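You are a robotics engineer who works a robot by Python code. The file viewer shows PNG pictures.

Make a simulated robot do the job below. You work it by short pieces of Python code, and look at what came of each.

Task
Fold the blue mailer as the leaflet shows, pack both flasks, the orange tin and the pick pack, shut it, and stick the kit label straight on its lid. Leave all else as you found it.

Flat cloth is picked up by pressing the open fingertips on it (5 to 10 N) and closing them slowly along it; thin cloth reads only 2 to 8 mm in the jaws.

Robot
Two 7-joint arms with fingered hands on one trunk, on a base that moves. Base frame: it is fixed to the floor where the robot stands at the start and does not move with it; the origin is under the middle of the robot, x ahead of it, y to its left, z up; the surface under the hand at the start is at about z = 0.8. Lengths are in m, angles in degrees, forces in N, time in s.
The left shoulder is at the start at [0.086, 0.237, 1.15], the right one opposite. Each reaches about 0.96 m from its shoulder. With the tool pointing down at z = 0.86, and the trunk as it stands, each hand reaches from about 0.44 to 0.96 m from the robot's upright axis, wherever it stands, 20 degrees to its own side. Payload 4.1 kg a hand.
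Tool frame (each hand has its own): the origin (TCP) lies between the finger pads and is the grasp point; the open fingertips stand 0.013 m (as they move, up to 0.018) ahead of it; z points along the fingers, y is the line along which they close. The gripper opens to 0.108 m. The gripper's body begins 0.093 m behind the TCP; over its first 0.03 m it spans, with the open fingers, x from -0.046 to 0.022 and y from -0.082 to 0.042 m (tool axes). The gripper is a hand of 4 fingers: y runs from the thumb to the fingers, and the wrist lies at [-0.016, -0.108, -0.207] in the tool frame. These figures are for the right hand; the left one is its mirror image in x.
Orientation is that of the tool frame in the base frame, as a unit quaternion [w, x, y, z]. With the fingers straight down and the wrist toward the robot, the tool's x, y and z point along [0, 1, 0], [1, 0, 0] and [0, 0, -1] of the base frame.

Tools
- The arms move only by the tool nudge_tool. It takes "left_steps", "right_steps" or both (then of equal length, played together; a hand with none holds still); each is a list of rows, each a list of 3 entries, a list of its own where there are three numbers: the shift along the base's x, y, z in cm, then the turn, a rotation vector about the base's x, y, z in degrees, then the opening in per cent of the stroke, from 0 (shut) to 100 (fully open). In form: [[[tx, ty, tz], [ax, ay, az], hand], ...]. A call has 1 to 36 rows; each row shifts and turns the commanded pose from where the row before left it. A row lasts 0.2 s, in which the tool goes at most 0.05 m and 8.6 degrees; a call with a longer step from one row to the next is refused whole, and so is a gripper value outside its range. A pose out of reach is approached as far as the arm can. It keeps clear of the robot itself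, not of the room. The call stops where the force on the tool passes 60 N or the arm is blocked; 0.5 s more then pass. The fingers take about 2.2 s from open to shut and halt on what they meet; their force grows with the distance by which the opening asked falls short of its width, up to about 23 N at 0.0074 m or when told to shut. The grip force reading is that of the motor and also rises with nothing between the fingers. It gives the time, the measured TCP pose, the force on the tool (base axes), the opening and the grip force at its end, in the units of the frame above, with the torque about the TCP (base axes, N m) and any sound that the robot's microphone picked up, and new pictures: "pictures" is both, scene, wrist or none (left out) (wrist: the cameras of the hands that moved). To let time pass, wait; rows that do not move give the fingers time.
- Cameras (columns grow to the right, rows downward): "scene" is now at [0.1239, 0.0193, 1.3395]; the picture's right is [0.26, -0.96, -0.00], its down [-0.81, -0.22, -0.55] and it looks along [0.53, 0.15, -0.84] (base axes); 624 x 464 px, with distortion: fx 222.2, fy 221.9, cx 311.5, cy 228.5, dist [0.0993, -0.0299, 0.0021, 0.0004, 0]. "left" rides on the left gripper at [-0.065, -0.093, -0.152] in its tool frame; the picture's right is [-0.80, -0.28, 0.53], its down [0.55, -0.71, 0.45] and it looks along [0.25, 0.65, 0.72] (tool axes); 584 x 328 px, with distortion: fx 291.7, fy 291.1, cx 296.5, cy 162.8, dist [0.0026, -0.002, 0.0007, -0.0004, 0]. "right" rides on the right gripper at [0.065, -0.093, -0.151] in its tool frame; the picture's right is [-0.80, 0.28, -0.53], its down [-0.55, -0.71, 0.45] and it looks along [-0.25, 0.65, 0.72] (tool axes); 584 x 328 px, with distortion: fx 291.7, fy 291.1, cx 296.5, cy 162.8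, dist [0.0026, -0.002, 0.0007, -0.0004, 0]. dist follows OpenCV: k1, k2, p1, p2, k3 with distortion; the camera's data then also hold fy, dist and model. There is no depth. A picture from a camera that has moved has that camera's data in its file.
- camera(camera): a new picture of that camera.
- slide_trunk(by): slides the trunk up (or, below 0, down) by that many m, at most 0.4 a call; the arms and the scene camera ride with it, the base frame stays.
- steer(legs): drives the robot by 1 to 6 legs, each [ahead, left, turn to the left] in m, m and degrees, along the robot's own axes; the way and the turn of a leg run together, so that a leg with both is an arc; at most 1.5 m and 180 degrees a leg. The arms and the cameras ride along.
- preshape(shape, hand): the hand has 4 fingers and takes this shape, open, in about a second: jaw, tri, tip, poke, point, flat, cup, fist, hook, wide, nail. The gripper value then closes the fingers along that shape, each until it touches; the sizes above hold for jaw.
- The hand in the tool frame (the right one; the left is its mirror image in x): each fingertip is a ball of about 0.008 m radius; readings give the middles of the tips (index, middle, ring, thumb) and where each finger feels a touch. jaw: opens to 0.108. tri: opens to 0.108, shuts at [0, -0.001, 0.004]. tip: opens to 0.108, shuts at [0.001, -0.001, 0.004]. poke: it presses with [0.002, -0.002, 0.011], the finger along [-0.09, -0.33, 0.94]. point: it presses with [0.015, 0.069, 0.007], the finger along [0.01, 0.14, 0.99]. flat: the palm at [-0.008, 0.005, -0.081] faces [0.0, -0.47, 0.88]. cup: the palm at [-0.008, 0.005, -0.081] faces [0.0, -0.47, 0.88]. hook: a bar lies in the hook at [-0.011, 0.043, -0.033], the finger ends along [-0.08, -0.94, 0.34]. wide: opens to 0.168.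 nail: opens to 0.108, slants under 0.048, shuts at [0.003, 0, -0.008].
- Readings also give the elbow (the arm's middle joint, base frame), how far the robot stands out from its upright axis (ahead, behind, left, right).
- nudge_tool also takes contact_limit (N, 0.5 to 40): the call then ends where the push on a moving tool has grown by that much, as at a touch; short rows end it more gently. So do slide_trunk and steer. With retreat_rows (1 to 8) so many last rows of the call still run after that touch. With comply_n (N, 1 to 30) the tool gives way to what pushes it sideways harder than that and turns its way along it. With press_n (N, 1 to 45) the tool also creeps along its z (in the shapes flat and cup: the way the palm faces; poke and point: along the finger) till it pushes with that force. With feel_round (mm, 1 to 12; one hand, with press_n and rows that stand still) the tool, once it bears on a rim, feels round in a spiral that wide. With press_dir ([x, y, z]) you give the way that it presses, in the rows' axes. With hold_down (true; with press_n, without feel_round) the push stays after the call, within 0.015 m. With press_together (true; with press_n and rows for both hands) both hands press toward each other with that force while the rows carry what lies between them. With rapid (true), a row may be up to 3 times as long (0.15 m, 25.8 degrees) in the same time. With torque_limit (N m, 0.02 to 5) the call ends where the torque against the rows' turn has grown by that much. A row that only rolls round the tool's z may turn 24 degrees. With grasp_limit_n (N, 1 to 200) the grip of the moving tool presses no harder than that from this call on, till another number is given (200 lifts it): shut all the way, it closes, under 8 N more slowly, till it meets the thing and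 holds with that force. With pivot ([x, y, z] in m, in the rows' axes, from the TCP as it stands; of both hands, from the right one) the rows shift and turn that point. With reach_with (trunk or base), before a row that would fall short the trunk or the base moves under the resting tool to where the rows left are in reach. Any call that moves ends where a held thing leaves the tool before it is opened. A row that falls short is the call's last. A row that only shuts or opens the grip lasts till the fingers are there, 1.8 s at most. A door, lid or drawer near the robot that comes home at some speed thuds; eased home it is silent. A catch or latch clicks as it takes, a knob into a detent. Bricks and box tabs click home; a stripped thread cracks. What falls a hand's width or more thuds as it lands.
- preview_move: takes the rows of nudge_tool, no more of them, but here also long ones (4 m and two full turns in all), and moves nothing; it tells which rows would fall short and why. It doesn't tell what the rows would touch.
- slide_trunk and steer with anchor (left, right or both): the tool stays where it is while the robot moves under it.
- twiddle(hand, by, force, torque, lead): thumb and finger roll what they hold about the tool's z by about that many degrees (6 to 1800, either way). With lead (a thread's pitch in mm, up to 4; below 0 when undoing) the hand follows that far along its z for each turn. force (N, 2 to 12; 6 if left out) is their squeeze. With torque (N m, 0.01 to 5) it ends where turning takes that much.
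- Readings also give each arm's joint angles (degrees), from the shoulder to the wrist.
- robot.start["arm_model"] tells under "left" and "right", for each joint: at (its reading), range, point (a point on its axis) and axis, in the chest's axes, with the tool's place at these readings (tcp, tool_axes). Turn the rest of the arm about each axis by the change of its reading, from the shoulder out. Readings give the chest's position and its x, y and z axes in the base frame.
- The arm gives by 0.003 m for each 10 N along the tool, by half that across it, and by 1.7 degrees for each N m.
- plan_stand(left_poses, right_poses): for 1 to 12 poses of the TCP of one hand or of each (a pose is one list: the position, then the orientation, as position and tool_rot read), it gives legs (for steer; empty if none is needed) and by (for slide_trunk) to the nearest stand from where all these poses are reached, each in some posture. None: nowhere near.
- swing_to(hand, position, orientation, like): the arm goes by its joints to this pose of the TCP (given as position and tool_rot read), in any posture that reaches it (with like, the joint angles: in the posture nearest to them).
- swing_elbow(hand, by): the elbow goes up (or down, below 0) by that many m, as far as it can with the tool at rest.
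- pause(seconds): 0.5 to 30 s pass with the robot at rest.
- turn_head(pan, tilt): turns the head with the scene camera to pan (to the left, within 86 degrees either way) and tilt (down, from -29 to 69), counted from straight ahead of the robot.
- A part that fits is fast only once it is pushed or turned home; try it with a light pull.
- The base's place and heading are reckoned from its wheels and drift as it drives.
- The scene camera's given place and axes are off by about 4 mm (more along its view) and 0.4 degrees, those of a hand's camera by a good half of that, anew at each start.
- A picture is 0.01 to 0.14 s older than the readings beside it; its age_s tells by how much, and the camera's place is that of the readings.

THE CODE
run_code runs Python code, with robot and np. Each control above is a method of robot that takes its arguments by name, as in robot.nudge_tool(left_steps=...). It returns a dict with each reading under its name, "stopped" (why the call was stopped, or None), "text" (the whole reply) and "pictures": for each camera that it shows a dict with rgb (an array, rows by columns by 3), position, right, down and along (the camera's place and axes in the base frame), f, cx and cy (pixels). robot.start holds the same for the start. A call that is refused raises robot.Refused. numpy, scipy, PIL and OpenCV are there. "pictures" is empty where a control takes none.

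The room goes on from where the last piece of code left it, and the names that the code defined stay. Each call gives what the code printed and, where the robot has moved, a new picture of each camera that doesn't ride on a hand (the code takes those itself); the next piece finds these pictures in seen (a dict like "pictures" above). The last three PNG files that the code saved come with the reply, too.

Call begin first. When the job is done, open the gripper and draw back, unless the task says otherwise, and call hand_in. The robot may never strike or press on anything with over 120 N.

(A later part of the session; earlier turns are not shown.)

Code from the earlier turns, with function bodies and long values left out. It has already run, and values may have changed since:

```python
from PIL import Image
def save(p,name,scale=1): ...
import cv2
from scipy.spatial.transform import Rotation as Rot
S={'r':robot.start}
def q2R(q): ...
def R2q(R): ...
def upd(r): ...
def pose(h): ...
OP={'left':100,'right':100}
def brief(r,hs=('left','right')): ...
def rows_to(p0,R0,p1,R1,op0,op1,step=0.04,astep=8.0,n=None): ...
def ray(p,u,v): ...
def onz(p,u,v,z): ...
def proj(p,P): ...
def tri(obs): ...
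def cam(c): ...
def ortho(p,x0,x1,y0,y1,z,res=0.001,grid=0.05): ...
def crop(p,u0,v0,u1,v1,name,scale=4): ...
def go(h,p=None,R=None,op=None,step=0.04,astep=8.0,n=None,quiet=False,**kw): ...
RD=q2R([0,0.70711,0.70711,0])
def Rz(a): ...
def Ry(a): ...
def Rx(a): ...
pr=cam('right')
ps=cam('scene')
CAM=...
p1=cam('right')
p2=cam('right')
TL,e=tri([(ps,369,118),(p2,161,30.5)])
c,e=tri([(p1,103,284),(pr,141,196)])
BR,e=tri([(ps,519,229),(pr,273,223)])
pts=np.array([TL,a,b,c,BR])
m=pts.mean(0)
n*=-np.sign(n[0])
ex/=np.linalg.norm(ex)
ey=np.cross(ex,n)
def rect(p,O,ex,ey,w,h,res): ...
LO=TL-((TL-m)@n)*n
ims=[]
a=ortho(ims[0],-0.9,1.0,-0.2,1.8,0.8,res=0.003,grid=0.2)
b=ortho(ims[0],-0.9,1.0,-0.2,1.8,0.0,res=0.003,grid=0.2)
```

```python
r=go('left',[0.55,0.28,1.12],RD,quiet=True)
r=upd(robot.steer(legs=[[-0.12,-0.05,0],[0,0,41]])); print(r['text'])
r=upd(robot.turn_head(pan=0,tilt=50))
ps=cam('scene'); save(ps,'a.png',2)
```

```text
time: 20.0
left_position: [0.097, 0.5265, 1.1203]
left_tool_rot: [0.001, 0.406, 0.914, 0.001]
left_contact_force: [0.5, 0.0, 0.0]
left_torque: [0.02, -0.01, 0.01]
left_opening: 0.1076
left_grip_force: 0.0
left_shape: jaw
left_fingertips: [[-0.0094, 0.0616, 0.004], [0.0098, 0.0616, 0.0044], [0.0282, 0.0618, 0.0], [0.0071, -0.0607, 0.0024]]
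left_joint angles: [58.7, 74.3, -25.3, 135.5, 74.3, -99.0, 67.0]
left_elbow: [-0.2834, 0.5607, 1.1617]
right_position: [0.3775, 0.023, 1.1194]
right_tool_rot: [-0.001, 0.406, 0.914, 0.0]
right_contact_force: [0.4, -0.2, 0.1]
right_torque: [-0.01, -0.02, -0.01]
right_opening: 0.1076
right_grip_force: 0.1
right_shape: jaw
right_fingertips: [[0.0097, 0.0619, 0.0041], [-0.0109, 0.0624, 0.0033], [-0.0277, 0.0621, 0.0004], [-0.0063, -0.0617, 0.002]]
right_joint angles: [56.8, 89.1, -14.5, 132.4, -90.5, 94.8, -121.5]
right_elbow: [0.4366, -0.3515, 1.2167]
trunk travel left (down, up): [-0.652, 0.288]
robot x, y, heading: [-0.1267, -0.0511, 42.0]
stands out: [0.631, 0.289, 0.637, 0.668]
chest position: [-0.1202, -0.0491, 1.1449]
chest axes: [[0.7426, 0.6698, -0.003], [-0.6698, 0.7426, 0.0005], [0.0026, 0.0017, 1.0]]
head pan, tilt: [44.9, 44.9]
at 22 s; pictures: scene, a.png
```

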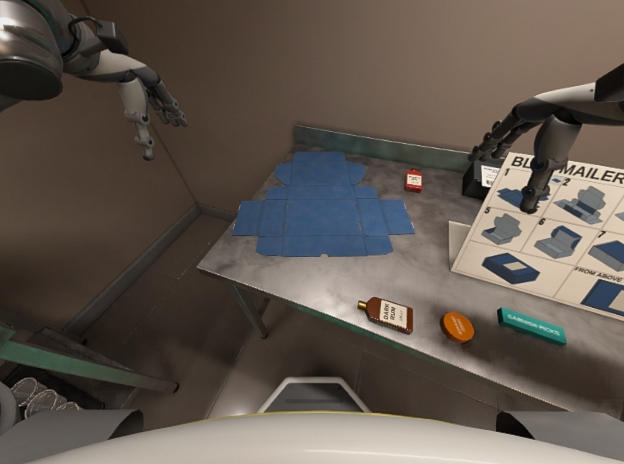

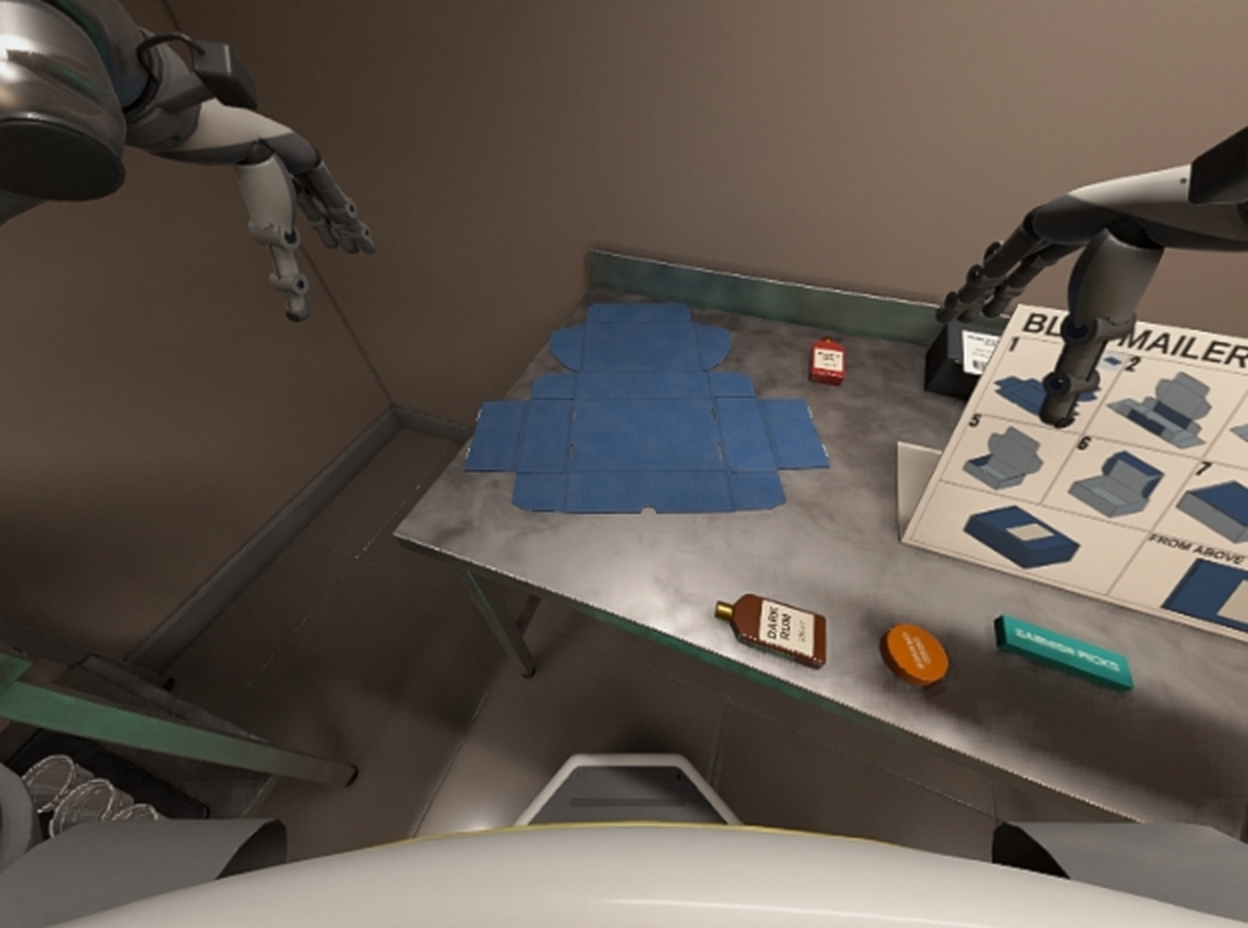

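```python
class F: pass
W=F(); W.o=np.array([-0.1267,-0.0511,0]); W.R=Rz(42)
def toW(p): return W.R.inv().apply(np.array(p,float)-W.o)
def toB(p): return W.R.apply(np.array(p,float))+W.o
def pose(h,r=None):
    r=r or S['r']; return toW(r[h+'_position']),W.R.inv()*q2R(r[h+'_tool_rot'])
def force(h,r=None):
    r=r or S['r']; return W.R.inv().apply(r[h+'_contact_force'])
def picW(p):
    q=dict(p); q['position']=toW(p['position'])
    for k in ('right','down','along'): q[k]=W.R.inv().apply(p[k])
    return q
def cam(c):
    r=robot.camera(camera=c); return picW(r['pictures'][c])
SKIP=set(robot.start.keys())
def brief(r,hs=('left','right')):
    s='t=%.1f stopped=%s'%(r['time'],r['stopped'])
    for h in hs:
        p,R=pose(h,r)
        s+='\n %s p=%s rv=%s F=%s T=%s op=%.4f gf=%.1f'%(h,p,np.round((R*RD.inv()).as_rotvec(degrees=True),1),np.round(force(h,r),1),np.round(W.R.inv().apply(r[h+'_torque']),2),r[h+'_opening'],r[h+'_grip_force'])
    for k in r:
        if k not in SKIP and 'joints allow' not in k: s+='\n  %s: %s'%(k,r[k])
    print(s)
def rowsW(rows): return [[list(map(float,W.R.apply(a))),list(map(float,W.R.apply(b))),float(c)] for a,b,c in rows]
def go(h,p=None,R=None,op=None,step=0.04,astep=8.0,n=None,quiet=False,**kw):
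    p0,R0=pose(h)
    if p is None:p=p0
    if R is None:R=R0
    if op is None: op=OP[h]
    rows=rowsW(rows_to(p0,R0,np.array(p,float),R,OP[h],op,step,astep,n)); OP[h]=op
    for i in range(0,len(rows),36):
        r=upd(robot.nudge_tool(**{h+'_steps':rows[i:i+36]},**kw))
        if r['stopped']: break
    if not quiet: brief(r,(h,))
    return r
ps=picW(ps)
Image.fromarray(ortho(ps,0.2,1.2,-0.6,0.5,0.8,res=0.001,grid=0.1)).save('top.png')
go('right',[0.62,-0.13,1.05],RD); pA=cam('right'); save(pA,'r1.png',2)
go('left',[0.62,0.2,1.05],RD); pB=cam('left'); save(pB,'r2.png',2)
```

```text
t=23.6 stopped=None
 right p=[ 0.6194 -0.1276  1.0529] rv=[-0.1 -0.   0.2] F=[-0.5  0.   0.2] T=[-0.03 -0.01  0.  ] op=0.1076 gf=0.0
t=25.3 stopped=None
 left p=[0.6187 0.2024 1.0464] rv=[-0.1  0.2  0.1] F=[0.3 0.3 0.2] T=[ 0.01 -0.01  0.01] op=0.1077 gf=0.1
at 25 s; pictures: scene, top.png, r1.png, r2.png
```

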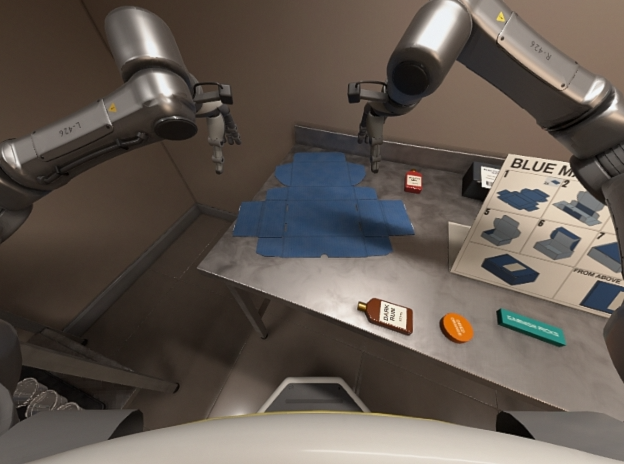

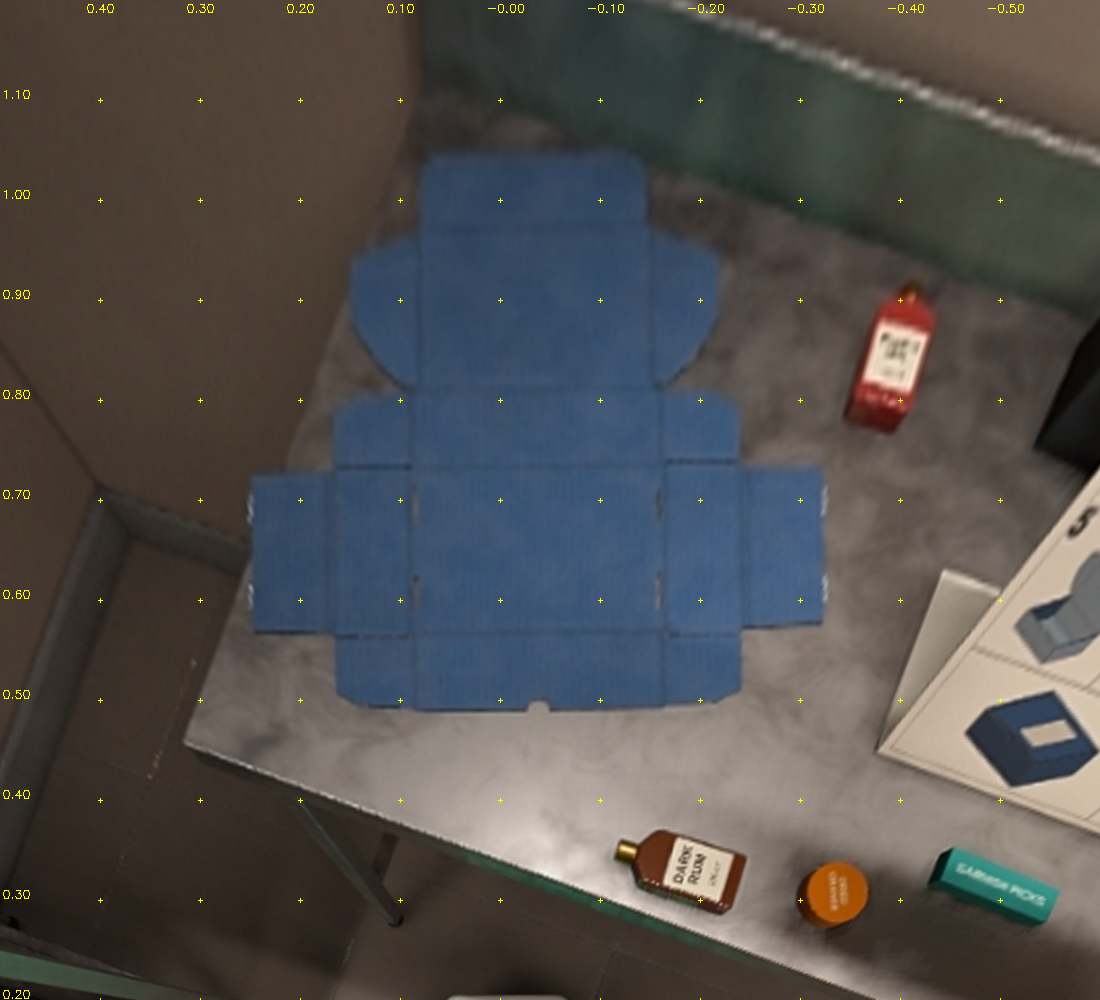

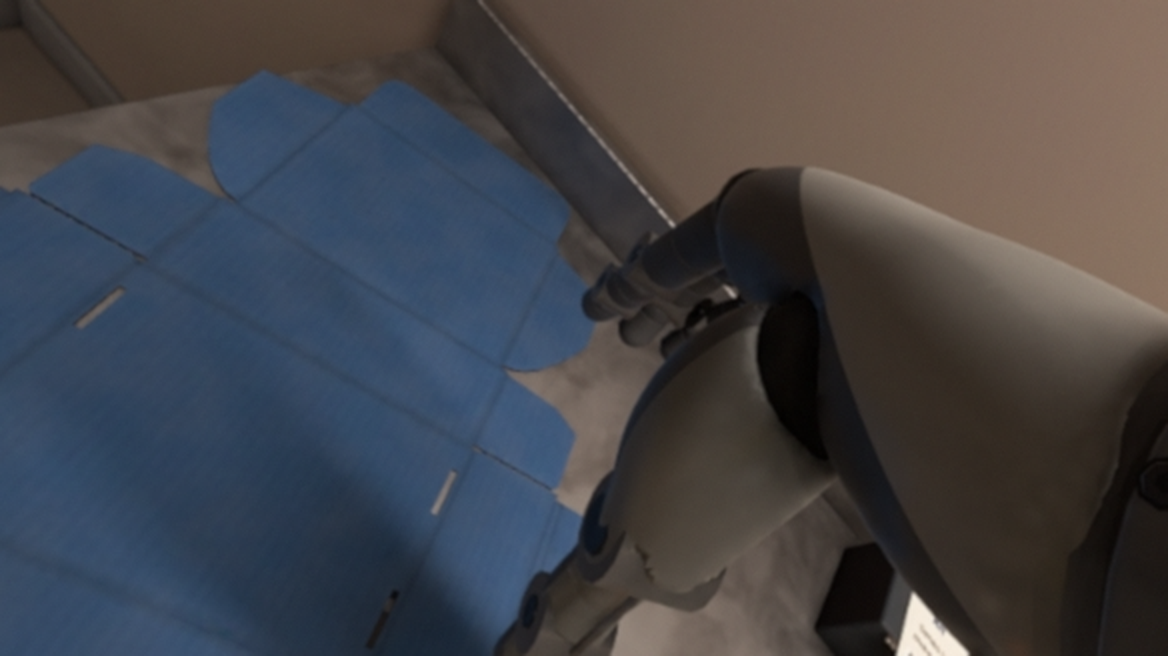

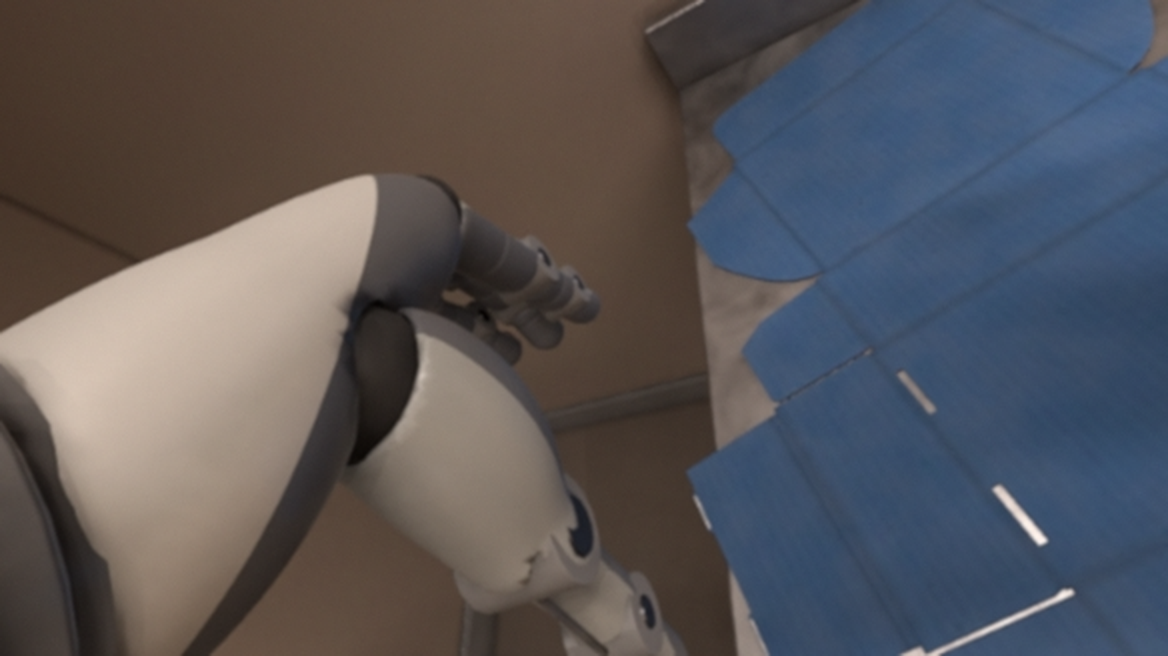

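```python
for a,b in [((61.5,144.5),(450,186)),((39.5,163),(466,206)),((118,101),(411.5,136)),((133,35),(344.5,113)),((253,184),(566,37))]:
    print(tri([(pA,*a),(pB,*b)]))
go('left',[0.52,0.12,1.05],RD,quiet=True); pC=cam('left')
go('left',[0.55,0.3,1.1],RD,quiet=True)
go('right',[0.52,-0.2,1.05],RD,quiet=True); pD=cam('right')
Image.fromarray(ortho(pC,0.45,1.08,-0.36,0.3,0.80,res=0.0006,grid=0.05)).save('r1.png')
Image.fromarray(ortho(pD,0.45,1.08,-0.36,0.3,0.80,res=0.0006,grid=0.05)).save('r2.png')
```

```text
(array([0.6922, 0.0883, 0.8079]), [0.0021, 0.0021])
(array([0.661 , 0.0885, 0.8063]), [0.0019, 0.0019])
(array([0.789 , 0.0854, 0.8082]), [0.0024, 0.0024])
(array([0.9134, 0.1494, 0.8071]), [0.0007, 0.0007])
(array([ 0.7942, -0.1452,  0.8041]), [0.0014, 0.0014])
at 30 s; pictures: scene, r1.png, r2.png
```

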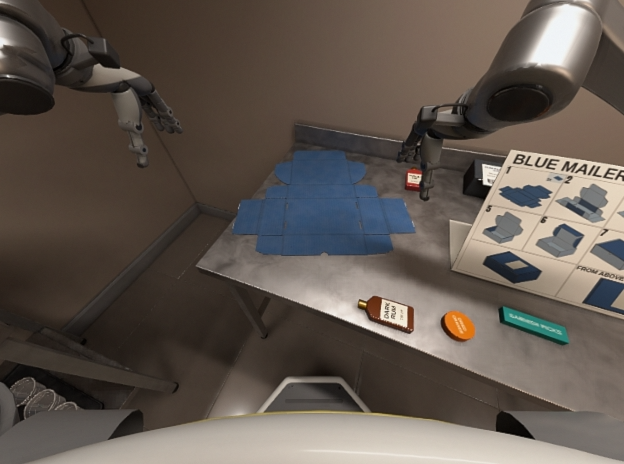

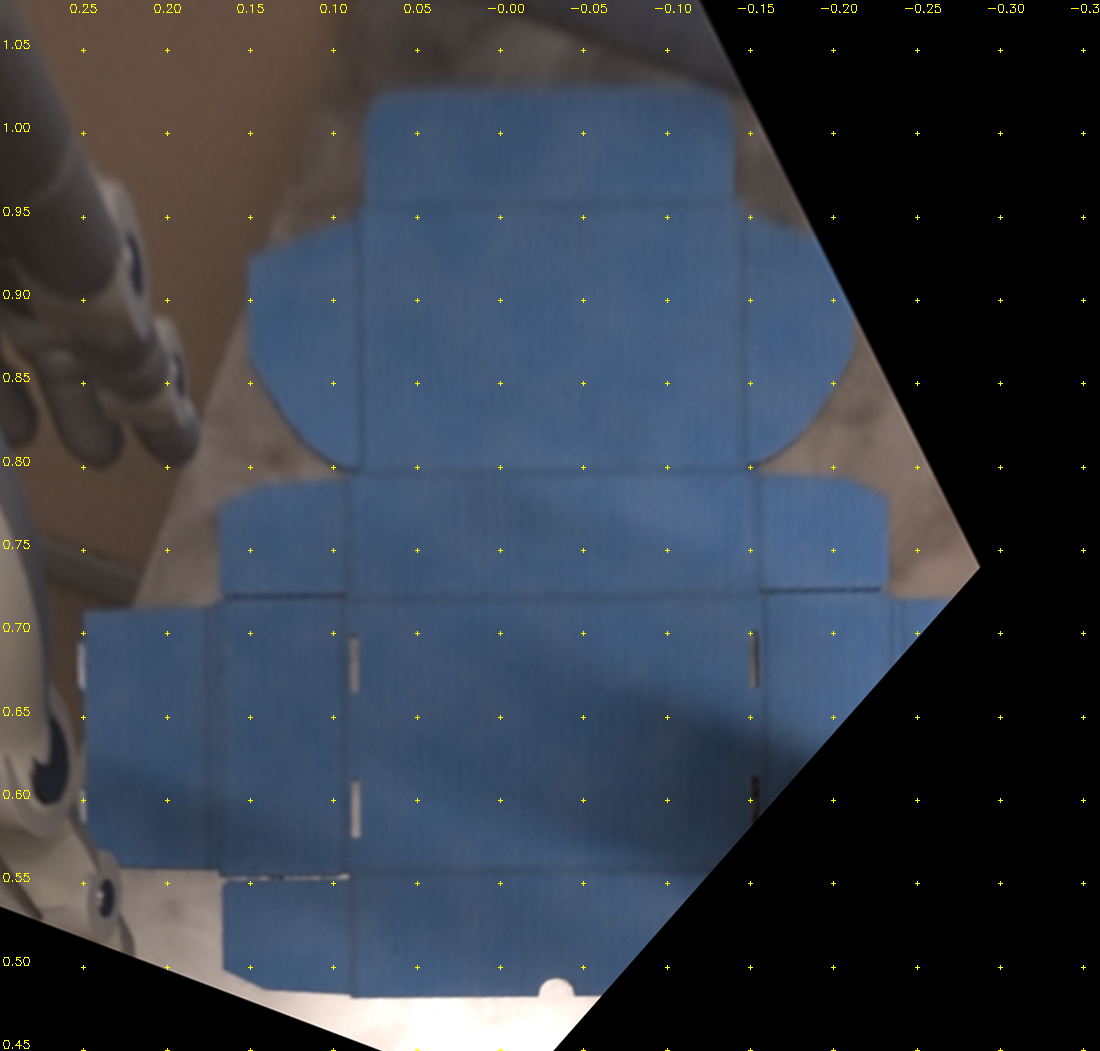

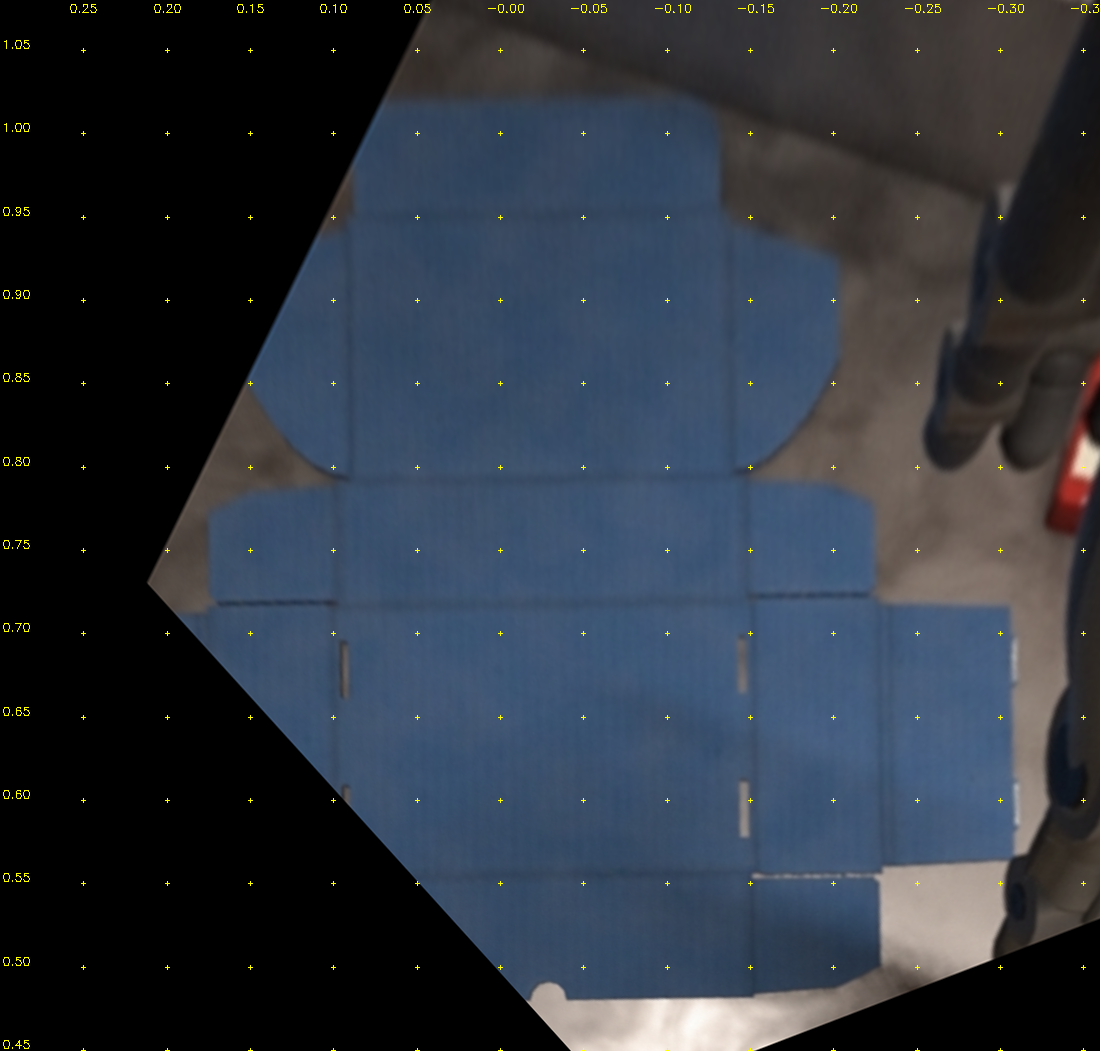

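```python
def camcal(h,p):
    P,R=pose(h); M=R.inv()
    return M.apply(p['position']-P),np.array([M.apply(p[k]) for k in('right','down','along')])
CAM['right']=camcal('right',pD); CAM['left']=camcal('left',cam('left')); print(CAM)
def prev(h,p,R):
    p0,R0=pose(h); rows=rowsW(rows_to(p0,R0,np.array(p,float),R,0,OP[h],0.04,8))
    if len(rows)>36: rows=rowsW(rows_to(p0,R0,np.array(p,float),R,0,OP[h],n=36))
    r=robot.preview_move(**{h+'_steps':rows}); return r['text']
def view(h,p,R,px):
    c,A=CAM[h]; d=A[2]+(px[0]-296.5)/291.7*A[0]+(px[1]-162.8)/291.1*A[1]; d/=np.linalg.norm(d)
    return np.array(p)+R.apply(c),R.apply(d)
for R in [Rz(-60)*Ry(-50)*RD,Rz(-70)*Ry(-60)*RD,Rz(-80)*Ry(-70)*RD]:
    print(view('left',[0.66,0.33,0.86],R,(450,160)), R.apply([0.016,-0.108,-0.207]))
    print(prev('left',[0.66,0.33,0.86],R))
```

```text
{'right': (array([ 0.0663, -0.0945, -0.1513]), array([[-0.7977,  0.2831, -0.5325],
       [-0.5497, -0.7047,  0.4487],
       [-0.2482,  0.6506,  0.7178]])), 'left': (array([-0.0656, -0.0937, -0.1527]), array([[-0.7953, -0.2854,  0.5348],
       [ 0.5527, -0.7038,  0.4464],
       [ 0.2489,  0.6506,  0.7175]]))}
(array([0.5146, 0.4506, 0.8863]), array([ 0.3473, -0.9111, -0.2219])) [-0.1001  0.2054  0.0503]
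every row is in reach
left fingertips at the last pose, as now bent (base frame): [[0.179, 0.617, 0.904], [0.186, 0.634, 0.905], [0.189, 0.652, 0.908], [0.109, 0.657, 0.812]]
(array([0.5371, 0.4758, 0.8552]), array([ 0.192 , -0.9801, -0.0514])) [-0.0647  0.2247  0.01  ]
every row is in reach
left fingertips at the last pose, as now bent (base frame): [[0.167, 0.614, 0.912], [0.177, 0.63, 0.913], [0.182, 0.648, 0.915], [0.12, 0.658, 0.807]]
(array([0.5649, 0.4914, 0.8242]), array([ 0.0178, -0.9925,  0.1207])) [-0.0244  0.2307 -0.0307]
every row is in reach
left fingertips at the last pose, as now bent (base frame): [[0.157, 0.616, 0.916], [0.168, 0.631, 0.917], [0.177, 0.647, 0.919], [0.132, 0.656, 0.802]]
at 30 s; pictures: scene
```

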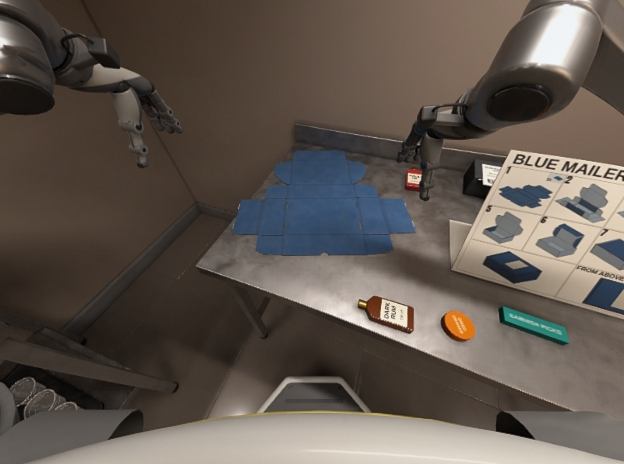

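```python
R=Rz(-75)*Ry(-62)*RD
go('left',[0.70,0.34,1.0],R,quiet=True)
go('left',[0.75,0.28,0.865],R)
pE=cam('left'); save(pE,'r1.png',2); crop(pE,290,40,584,328,'r2.png',4); print(pE['position'])
```

```text
t=34.9 stopped=None
 left p=[0.7504 0.2805 0.8641] rv=[-40.3 -52.3 -67.2] F=[ 0.5  0.7 -0.7] T=[ 0.    0.   -0.04] op=0.1077 gf=0.1
[0.6419 0.4351 0.8545]
at 35 s; pictures: scene, r1.png, r2.png
```

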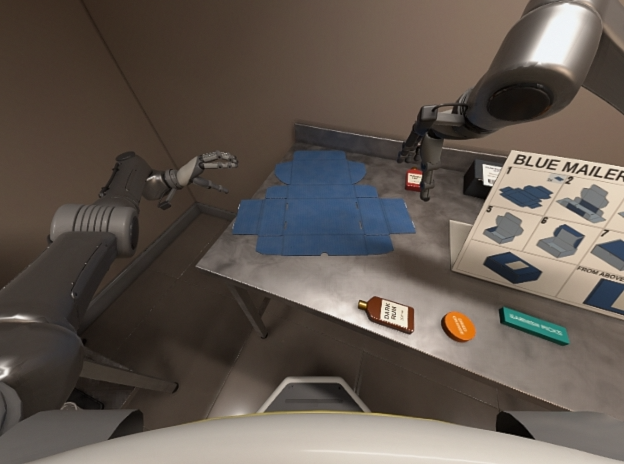

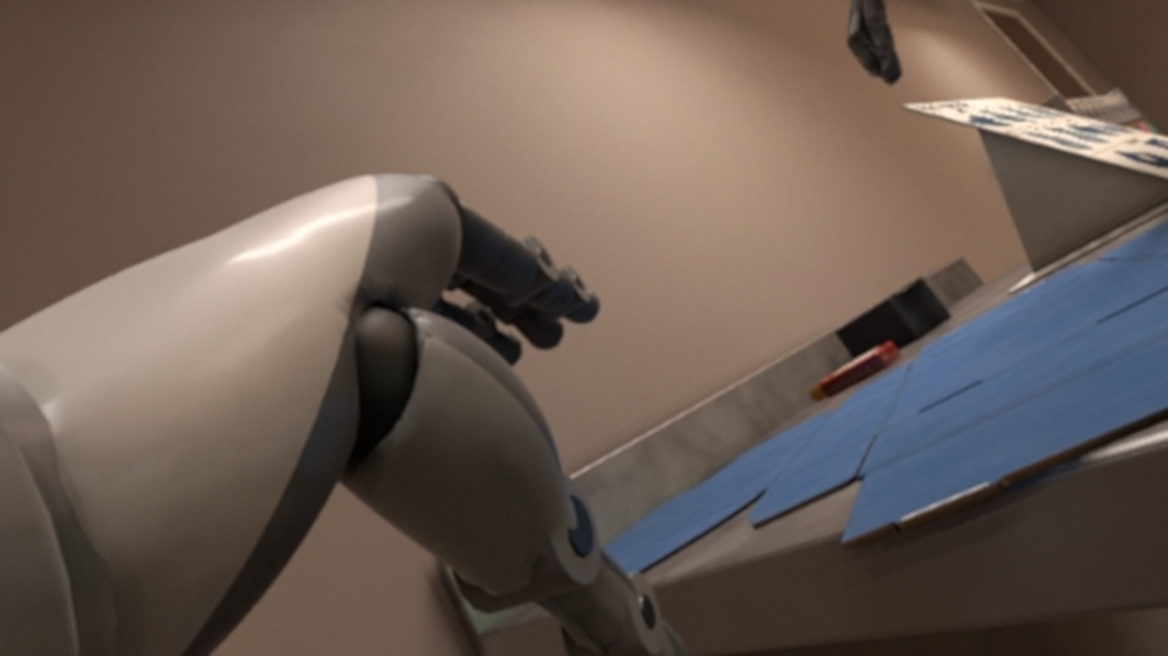

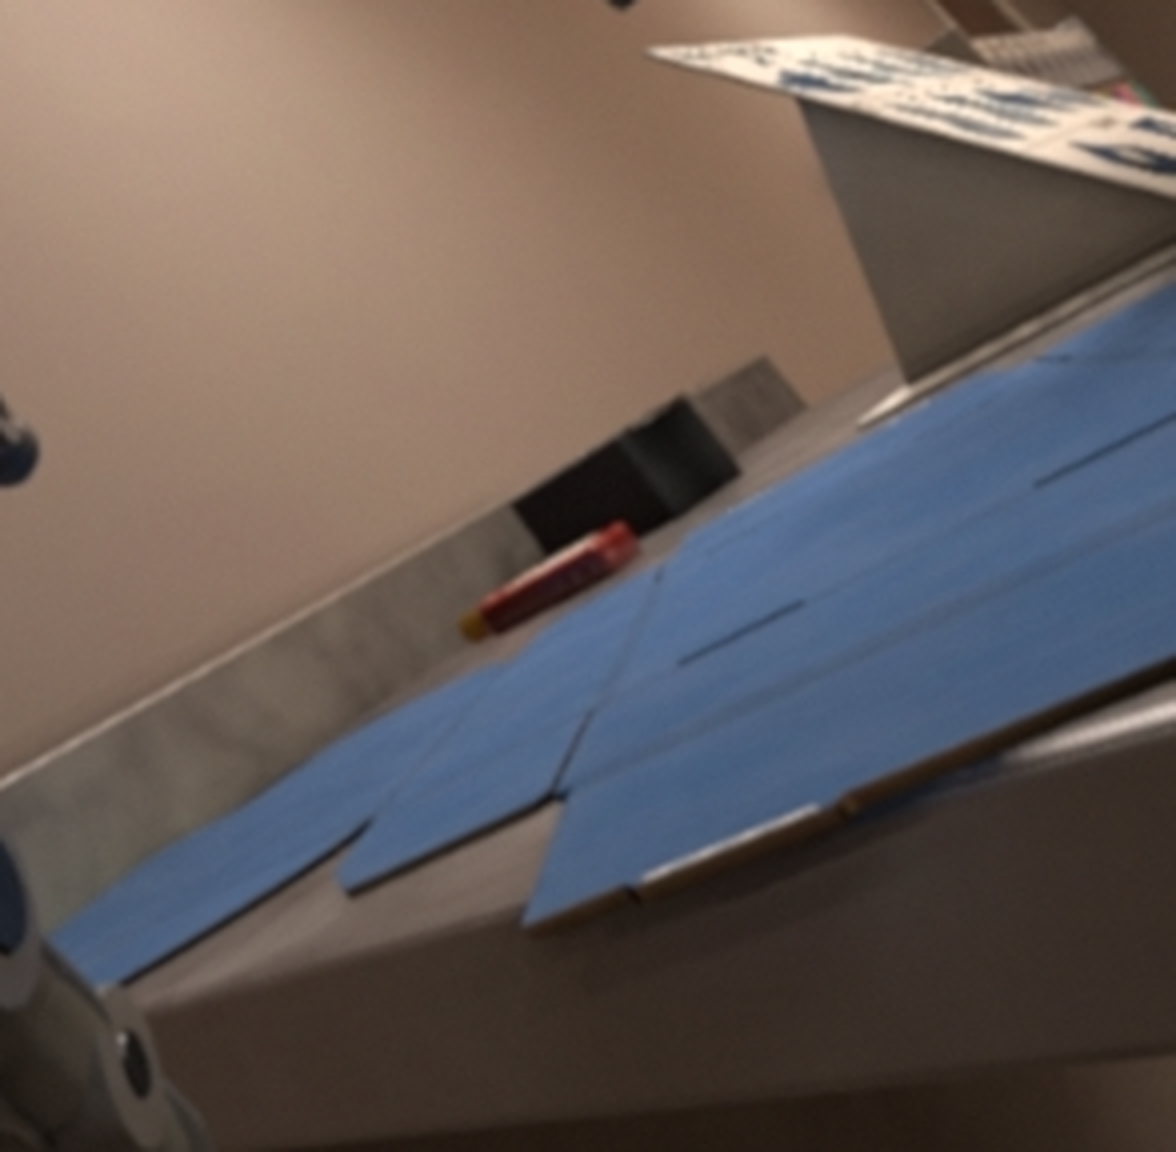

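```python
print(tri([(pE,421.5,271),(pB,344,235)]))
print(tri([(pE,375.5,261),(pB,371,178.5)]))
print(tri([(pE,460,205.5),(pB,450,186)]),tri([(pE,490.5,190.5),(pB,466,206)]))
go('left',[0.76,0.16,1.02],R,quiet=True)
go('right',[0.64,0.02,0.95],RD,quiet=True)
def side(p,c,half=0.13,res=0.0006,dz=0.06):
    # rectified view on plane y=c[1]; picture right = -x
    return rect(p,np.array([c[0]+half,c[1],c[2]+half+dz]),np.array([-1,0,0.]),np.array([0,0,-1.]),2*half,2*half,res)
ims=[]
def shot(lbl):
    p=cam('left'); c,_=pose('right'); im=np.ascontiguousarray(side(p,c-[0.02,0,0]))
    for dx in np.arange(-0.14,0.11,0.02):
        for dz in np.arange(-0.06,0.19,0.02):
            cv2.circle(im,(int((0.11-dx)/0.0006),int((0.19-dz)/0.0006)),1 if abs(dx)+abs(dz)>1e-6 else 3,(255,255,0),-1)
    cv2.putText(im,lbl,(5,20),0,0.6,(255,255,255),2); ims.append(im); print(lbl,S['r']['right_opening'],S['r']['right_fingertips'])
shot('jaw100')
go('right',op=0,quiet=True); shot('jaw0')
upd(robot.preshape(shape='nail',hand='right')); go('right',op=40,quiet=True); shot('nail40')
go('right',op=0,quiet=True); shot('nail0')
upd(robot.preshape(shape='poke',hand='right')); shot('poke')
upd(robot.preshape(shape='point',hand='right')); shot('point')
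Image.fromarray(np.vstack([np.hstack(ims[:3]),np.hstack(ims[3:])])).save('a.png')
```

```text
(array([0.7123, 0.2472, 0.8018]), [0.0003, 0.0003])
(array([0.7719, 0.171 , 0.8029]), [0.0023, 0.0023])
(array([0.6968, 0.0875, 0.8023]), [0.0001, 0.0001]) (array([0.6646, 0.0879, 0.8021]), [0.0001, 0.0001])
jaw100 0.1076 [[0.0097, 0.0619, 0.0041], [-0.0109, 0.0624, 0.0033], [-0.0277, 0.0621, 0.0004], [-0.0063, -0.0617, 0.002]]
jaw0 0.0002 [[0.0104, 0.0043, 0.0047], [-0.0088, 0.0011, 0.0029], [-0.0265, 0.0051, -0.0002], [0.0014, -0.0025, 0.0023]]
nail40 0.0446 [[0.0012, 0.0283, -0.0082], [-0.0088, -0.0041, -0.0507], [-0.0265, -0.0081, -0.0599], [-0.0012, -0.0322, -0.0094]]
nail0 0.0001 [[0.0031, 0.004, -0.0075], [-0.0088, -0.0041, -0.0507], [-0.0265, -0.0081, -0.0599], [0.0021, -0.0082, -0.0089]]
poke 0.0001 [[-0.0033, 0.0398, 0.0071], [-0.0096, -0.0033, -0.0485], [-0.0276, -0.008, -0.0531], [0.009, 0.0301, -0.0132]]
point 0.0001 [[0.0143, 0.0691, -0.0016], [-0.0112, -0.0079, -0.0593], [-0.0278, -0.0106, -0.0643], [0.0114, 0.0369, -0.029]]
at 52 s; pictures: scene, a.png
```

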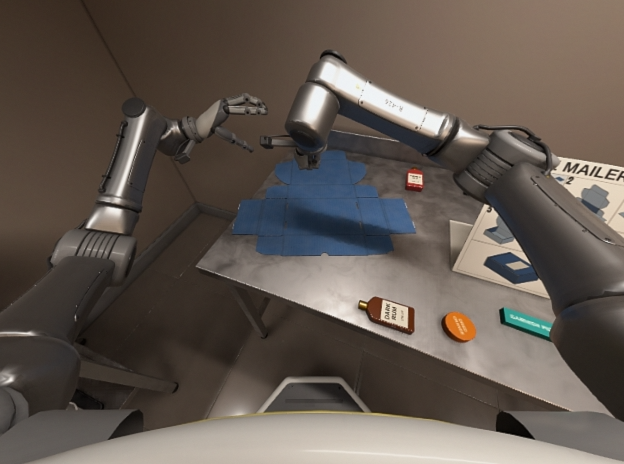

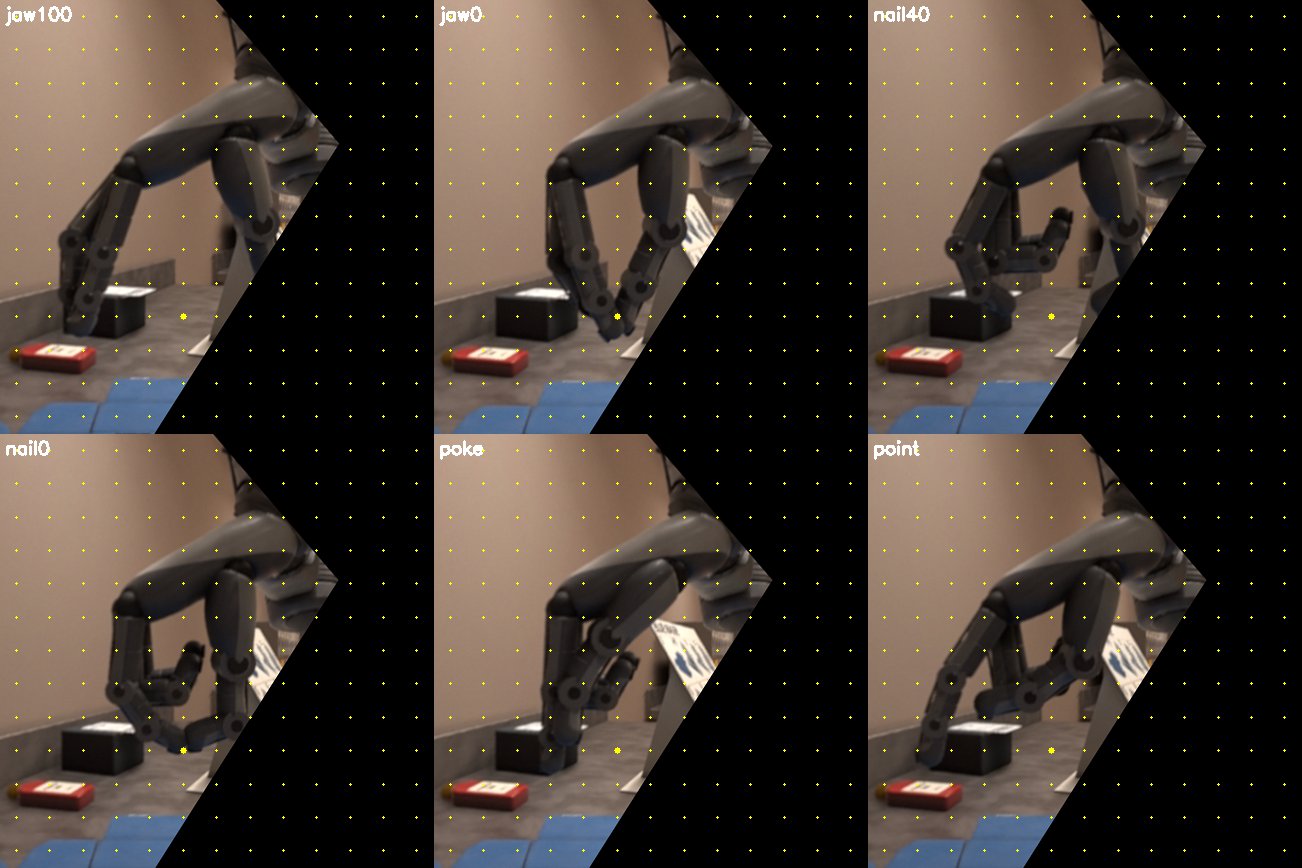

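```python
go('left',[0.66,0.25,1.0],Rz(-70)*RD,op=0,quiet=True)
OP['right']=100
upd(robot.preshape(shape='jaw',hand='right')); print(S['r']['right_opening'])
go('right',[0.50,-0.10,0.95],RD,op=100)
upd(robot.preshape(shape='nail',hand='right')); print(S['r']['right_opening'])
go('right',[0.435,-0.06,0.85],RD,op=38)
go('right',[0.435,-0.06,0.85],RD)
go('right',[0.435,-0.06,0.85],RD)
print(S['r']['right_fingertips'])
```

```text
0.1
t=56.9 stopped=None
 right p=[ 0.4988 -0.1001  0.9498] rv=[ 0.  -0.4 -0.1] F=[-0.8 -0.2 -0.9] T=[-0.01  0.01  0.01] op=0.1056 gf=0.1
0.1002
t=59.2 stopped=None
 right p=[ 0.4353 -0.0574  0.8529] rv=[-0.1 -0.   0.1] F=[0.4 0.2 0.2] T=[-0.02  0.02  0.  ] op=0.0494 gf=0.1
t=60.0 stopped=None
 right p=[ 0.4335 -0.0625  0.8477] rv=[-0.2  0.1  0.1] F=[ 0.  -0.3 -0.9] T=[-0.01  0.01  0.02] op=0.0424 gf=0.0
t=60.7 stopped=None
 right p=[ 0.4348 -0.059   0.8511] rv=[ 0.4  0.2 -0.1] F=[-0.7 -0.2 -0.7] T=[-0.01 -0.03  0.02] op=0.0412 gf=0.0
[[0.0003, 0.0282, -0.0076], [-0.009, -0.0046, -0.0507], [-0.0268, -0.0069, -0.0598], [-0.0007, -0.0297, -0.0089]]
at 61 s; pictures: scene
```

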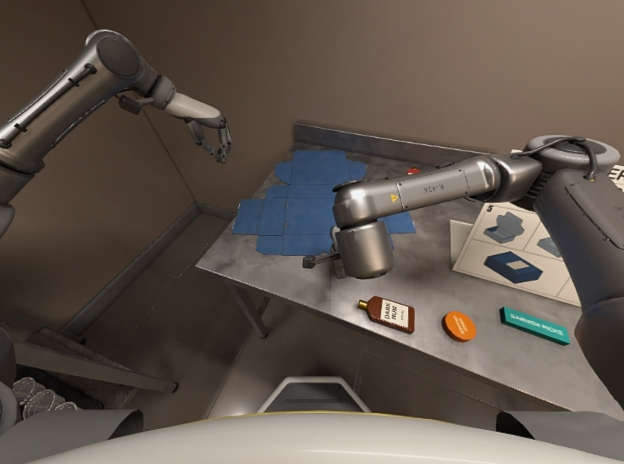

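```python
r=upd(robot.pause(seconds=1)); brief(r)
AM=robot.start['arm_model']
def fk(h,r=None,q=None):
    r=r or S['r']; m=AM[h]; q=np.array(r[h+'_joint angles'] if q is None else q)
    pts=[np.array(p,float) for p in m['point']]+[np.array(m['tcp'],float)]; ax=[np.array(a,float) for a in m['axis']]
    for i in range(7):
        Ri=Rot.from_rotvec(ax[i]/np.linalg.norm(ax[i])*np.radians(q[i]-m['at'][i]))
        for j in range(i+1,8): pts[j]=pts[i]+Ri.apply(pts[j]-pts[i])
        for j in range(i+1,7): ax[j]=Ri.apply(ax[j])
    C=np.array(r['chest axes']); return np.array([toW(np.array(r['chest position'])+p@C) for p in pts])
print(fk('right')); print(fk('left'))
ps=cam('scene')
print(toW(TL), toW([0.72,-0.37,1.07]), toW([0.457,-0.035,0.8]),toW([0.61,-0.435,0.8]))
print(r['right_joint angles'],r['left_joint angles'])
```

```text
t=61.7 stopped=None
 left p=[0.6615 0.2469 0.9979] rv=[  0.3   0.3 -70. ] F=[-0.1 -0.1  0. ] T=[-0.03 -0.01 -0.01] op=0.0001 gf=23.4
 right p=[ 0.4349 -0.0592  0.851 ] rv=[ 0.4  0.2 -0.1] F=[-0.6 -0.5  0.6] T=[-0.01 -0.04  0.  ] op=0.0412 gf=0.1
  left_mean force: [0.04, -0.1, -0.13]
  right_mean force: [-0.05, 0.02, 0.05]
[[ 0.0741 -0.1681  1.1382]
 [ 0.095  -0.237   1.1531]
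 [ 0.1959 -0.29    1.1384]
 [ 0.4454 -0.3855  1.1003]
 [ 0.4428 -0.2754  1.0952]
 [ 0.324  -0.0775  1.0582]
 [ 0.3571 -0.0773  1.0143]
 [ 0.4326 -0.0602  0.8515]]
[[0.0742 0.1633 1.138 ]
 [0.0926 0.2338 1.1477]
 [0.1632 0.3223 1.1289]
 [0.3522 0.5123 1.0965]
 [0.4426 0.4627 1.1353]
 [0.6349 0.3523 1.2094]
 [0.6464 0.3215 1.1653]
 [0.6577 0.2463 1.002 ]]
[ 0.5762 -0.4178  1.0684] [ 0.4158 -0.8035  1.07  ] [ 0.4445 -0.3786  0.8   ] [ 0.2906 -0.7782  0.8   ]
[73.6, 40.9, -74.5, 135.0, -136.0, 100.6, -75.6] [58.0, 60.7, -33.2, 100.9, 98.1, -79.0, -22.1]
at 62 s; pictures: scene
```

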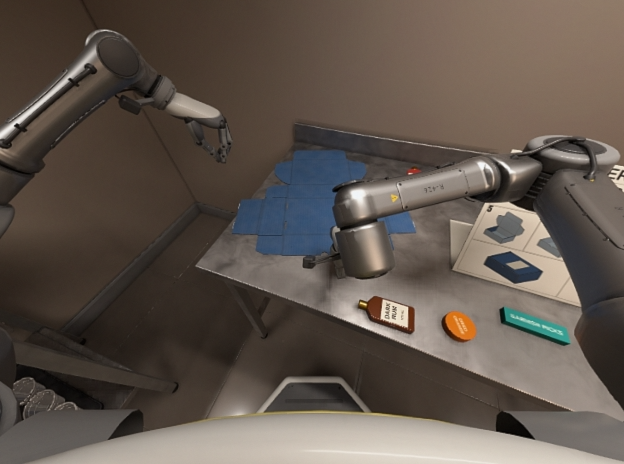

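```python
LEAF=np.array([[0.576,-0.418,1.068],[0.416,-0.8035,1.07],[0.2906,-0.778,0.8],[0.4445,-0.3786,0.8]])
LP=np.array([LEAF[0]*(1-a)*(1-b)+LEAF[1]*a*(1-b)+LEAF[2]*a*b+LEAF[3]*(1-a)*b for a in np.linspace(0,1,25) for b in np.linspace(0,1,15)])
def clear(h='right',r=None):
    P=fk(h,r); Q=np.vstack([np.linspace(P[i],P[i+1],8) for i in range(2,7)])
    return np.linalg.norm(Q[:,None]-LP[None],axis=2).min()
CMD={}
def sync(*hs):
    for h in hs or ('left','right'): CMD[h]=pose(h)
def brief(r,hs=('left','right')):
    s='t=%.1f stopped=%s'%(r['time'],r['stopped'])
    for h in hs:
        p,R=pose(h,r)
        s+='\n %s p=%s rv=%s F=%s T=%s op=%.4f gf=%.1f'%(h,p,np.round((R*RD.inv()).as_rotvec(degrees=True),1),np.round(force(h,r),1),np.round(W.R.inv().apply(r[h+'_torque']),2),r[h+'_opening'],r[h+'_grip_force'])
        if h=='right': s+=' leaf=%.2f'%clear('right',r)
    for k in r:
        if k not in SKIP and 'joints allow' not in k:
            v=r[k]
            if 'mean force' in k:
                if k.split('_')[0] not in hs: continue
                v=np.round(W.R.inv().apply(v),2)
            s+='\n  %s: %s'%(k,v)
    print(s)
def mkrows(h,wps,step,astep):
    p0,R0=CMD[h]; rows=[]; op=OP[h]
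    for w in wps:
        p=p0 if w[0] is None else np.array(w[0],float); R=R0 if len(w)<2 or w[1] is None else w[1]
        if len(w)>2 and w[2] is not None: op=w[2]
        rows+=rows_to(p0,R0,p,R,op,op,step,astep,w[3] if len(w)>3 else None); p0,R0=p,R
    return rows,(p0,R0),op
def path(h,wps,step=0.04,astep=8.0,quiet=False,still=0,**kw):
    rows,end,op=mkrows(h,wps,step,astep); rows+=[[[0,0,0],[0,0,0],op]]*still
    rows=rowsW(rows); OP[h]=op
    for i in range(0,len(rows),36):
        r=upd(robot.nudge_tool(**{h+'_steps':rows[i:i+36]},**kw))
        if r['stopped']: break
    CMD[h]=end
    if r['stopped'] or 'press_n' in kw or 'comply_n' in kw: sync(h)
    if not quiet or r['stopped']: brief(r,(h,))
    return r
def go(h,p=None,R=None,op=None,n=None,**kw): return path(h,[(p,R,op,n)],**kw)
def rel(h,d,**kw): return go(h,CMD[h][0]+np.array(d,float),**kw)
def shape(h,s):
    r=upd(robot.preshape(shape=s,hand=h)); OP[h]=100; return r
r=upd(robot.slide_trunk(by=0.12)); r=upd(robot.pause(seconds=0.6)); sync(); brief(r)
go('right',[0.445,-0.06,0.83],RD,still=2)
r=rel('right',[0,0,-0.04],step=0.003,contact_limit=2); print(r['text'])
```

```text
t=64.5 stopped=None
 left p=[0.6613 0.2476 1.119 ] rv=[  0.2   0.1 -69.9] F=[ 0.1 -0.1  0. ] T=[ 0.01  0.   -0.01] op=0.0001 gf=23.1
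 right p=[ 0.4358 -0.058   0.9702] rv=[ 0.4  0.2 -0.1] F=[-1.2 -0.5  0.4] T=[ 0.03  0.   -0.02] op=0.0412 gf=0.0 leaf=0.20
  left_mean force: [ 0.09  0.22 -0.31]
  right_mean force: [ 0.14 -0.41 -0.21]
t=66.2 stopped=None
 right p=[ 0.4441 -0.0615  0.832 ] rv=[ 0.3 -0.2  0.1] F=[-1.  -0.2  0.1] T=[0.02 0.01 0.02] op=0.0411 gf=0.0 leaf=0.17
  right_mean force: [ 0.21  0.34 -0.46]
t=69.1 stopped=stopped in row 12 (right hand): the force on the tool changed by as much as was asked; the commanded pose now lies on the row's line, as far along as the tool got
 right p=[ 0.4444 -0.0598  0.8015] rv=[ 0.3 -0.2  0.1] F=[ 0.4 -1.   0.8] T=[ 0.01 -0.03 -0.02] op=0.0412 gf=0.0 leaf=0.17
  right_touch: [[0.0045, 0.0253, 0.0014], None, None, None]
  stopped in row 12 (right hand): the force on the tool changed by as much as was asked; the commanded pose now lies on the row's line, as far along as the tool got
time: 69.1
left_position: [0.1991, 0.5753, 1.1191]
left_tool_rot: [-0.003, 0.857, 0.515, -0.001]
left_contact_force: [0.3, -0.2, 0.3]
left_torque: [0.0, 0.02, -0.01]
left_opening: 0.0001
left_grip_force: 23.0
left_shape: jaw
left_fingertips: [[-0.0079, 0.0045, 0.005], [0.0097, 0.001, 0.0025], [0.0267, 0.0046, 0.0003], [-0.0025, -0.0023, 0.0008]]
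left_joint angles: [58.4, 61.1, -33.8, 100.8, 98.6, -78.6, -22.2]
left_elbow: [-0.2087, 0.5633, 1.2164]
right_position: [0.2436, 0.2018, 0.8015]
right_tool_rot: [-0.002, 0.406, 0.914, 0.003]
right_contact_force: [1.0, -0.5, 0.8]
right_torque: [0.03, -0.02, -0.02]
right_opening: 0.0412
right_grip_force: 0.0
right_shape: nail
right_fingertips: [[0.0003, 0.0282, -0.0076], [-0.009, -0.0046, -0.0507], [-0.0268, -0.0069, -0.0598], [-0.0007, -0.0297, -0.0089]]
right_touch: [[0.0045, 0.0253, 0.0014], -, -, -]
right_joint angles: [60.8, 36.0, -89.5, 121.8, -158.3, 88.5, -74.8]
right_elbow: [0.4385, -0.0557, 1.1236]
right joints allow a turn about the tool's z of: [320.0, -160.0]
trunk travel left (down, up): [-0.764, 0.176]
robot x, y, heading: [-0.1266, -0.0511, 42.0]
stands out: [0.716, 0.289, 0.6, 0.449]
chest position: [-0.1182, -0.0466, 1.2569]
chest axes: [[0.7432, 0.6691, -0.0043], [-0.6691, 0.7432, -0.0009], [0.0025, 0.0035, 1.0]]
head pan, tilt: [0.1, 50.0]
stopped in row 12 (right hand): the force on the tool changed by as much as was asked; the commanded pose now lies on the row's line, as far along as the tool got
at 69 s; pictures: scene
```

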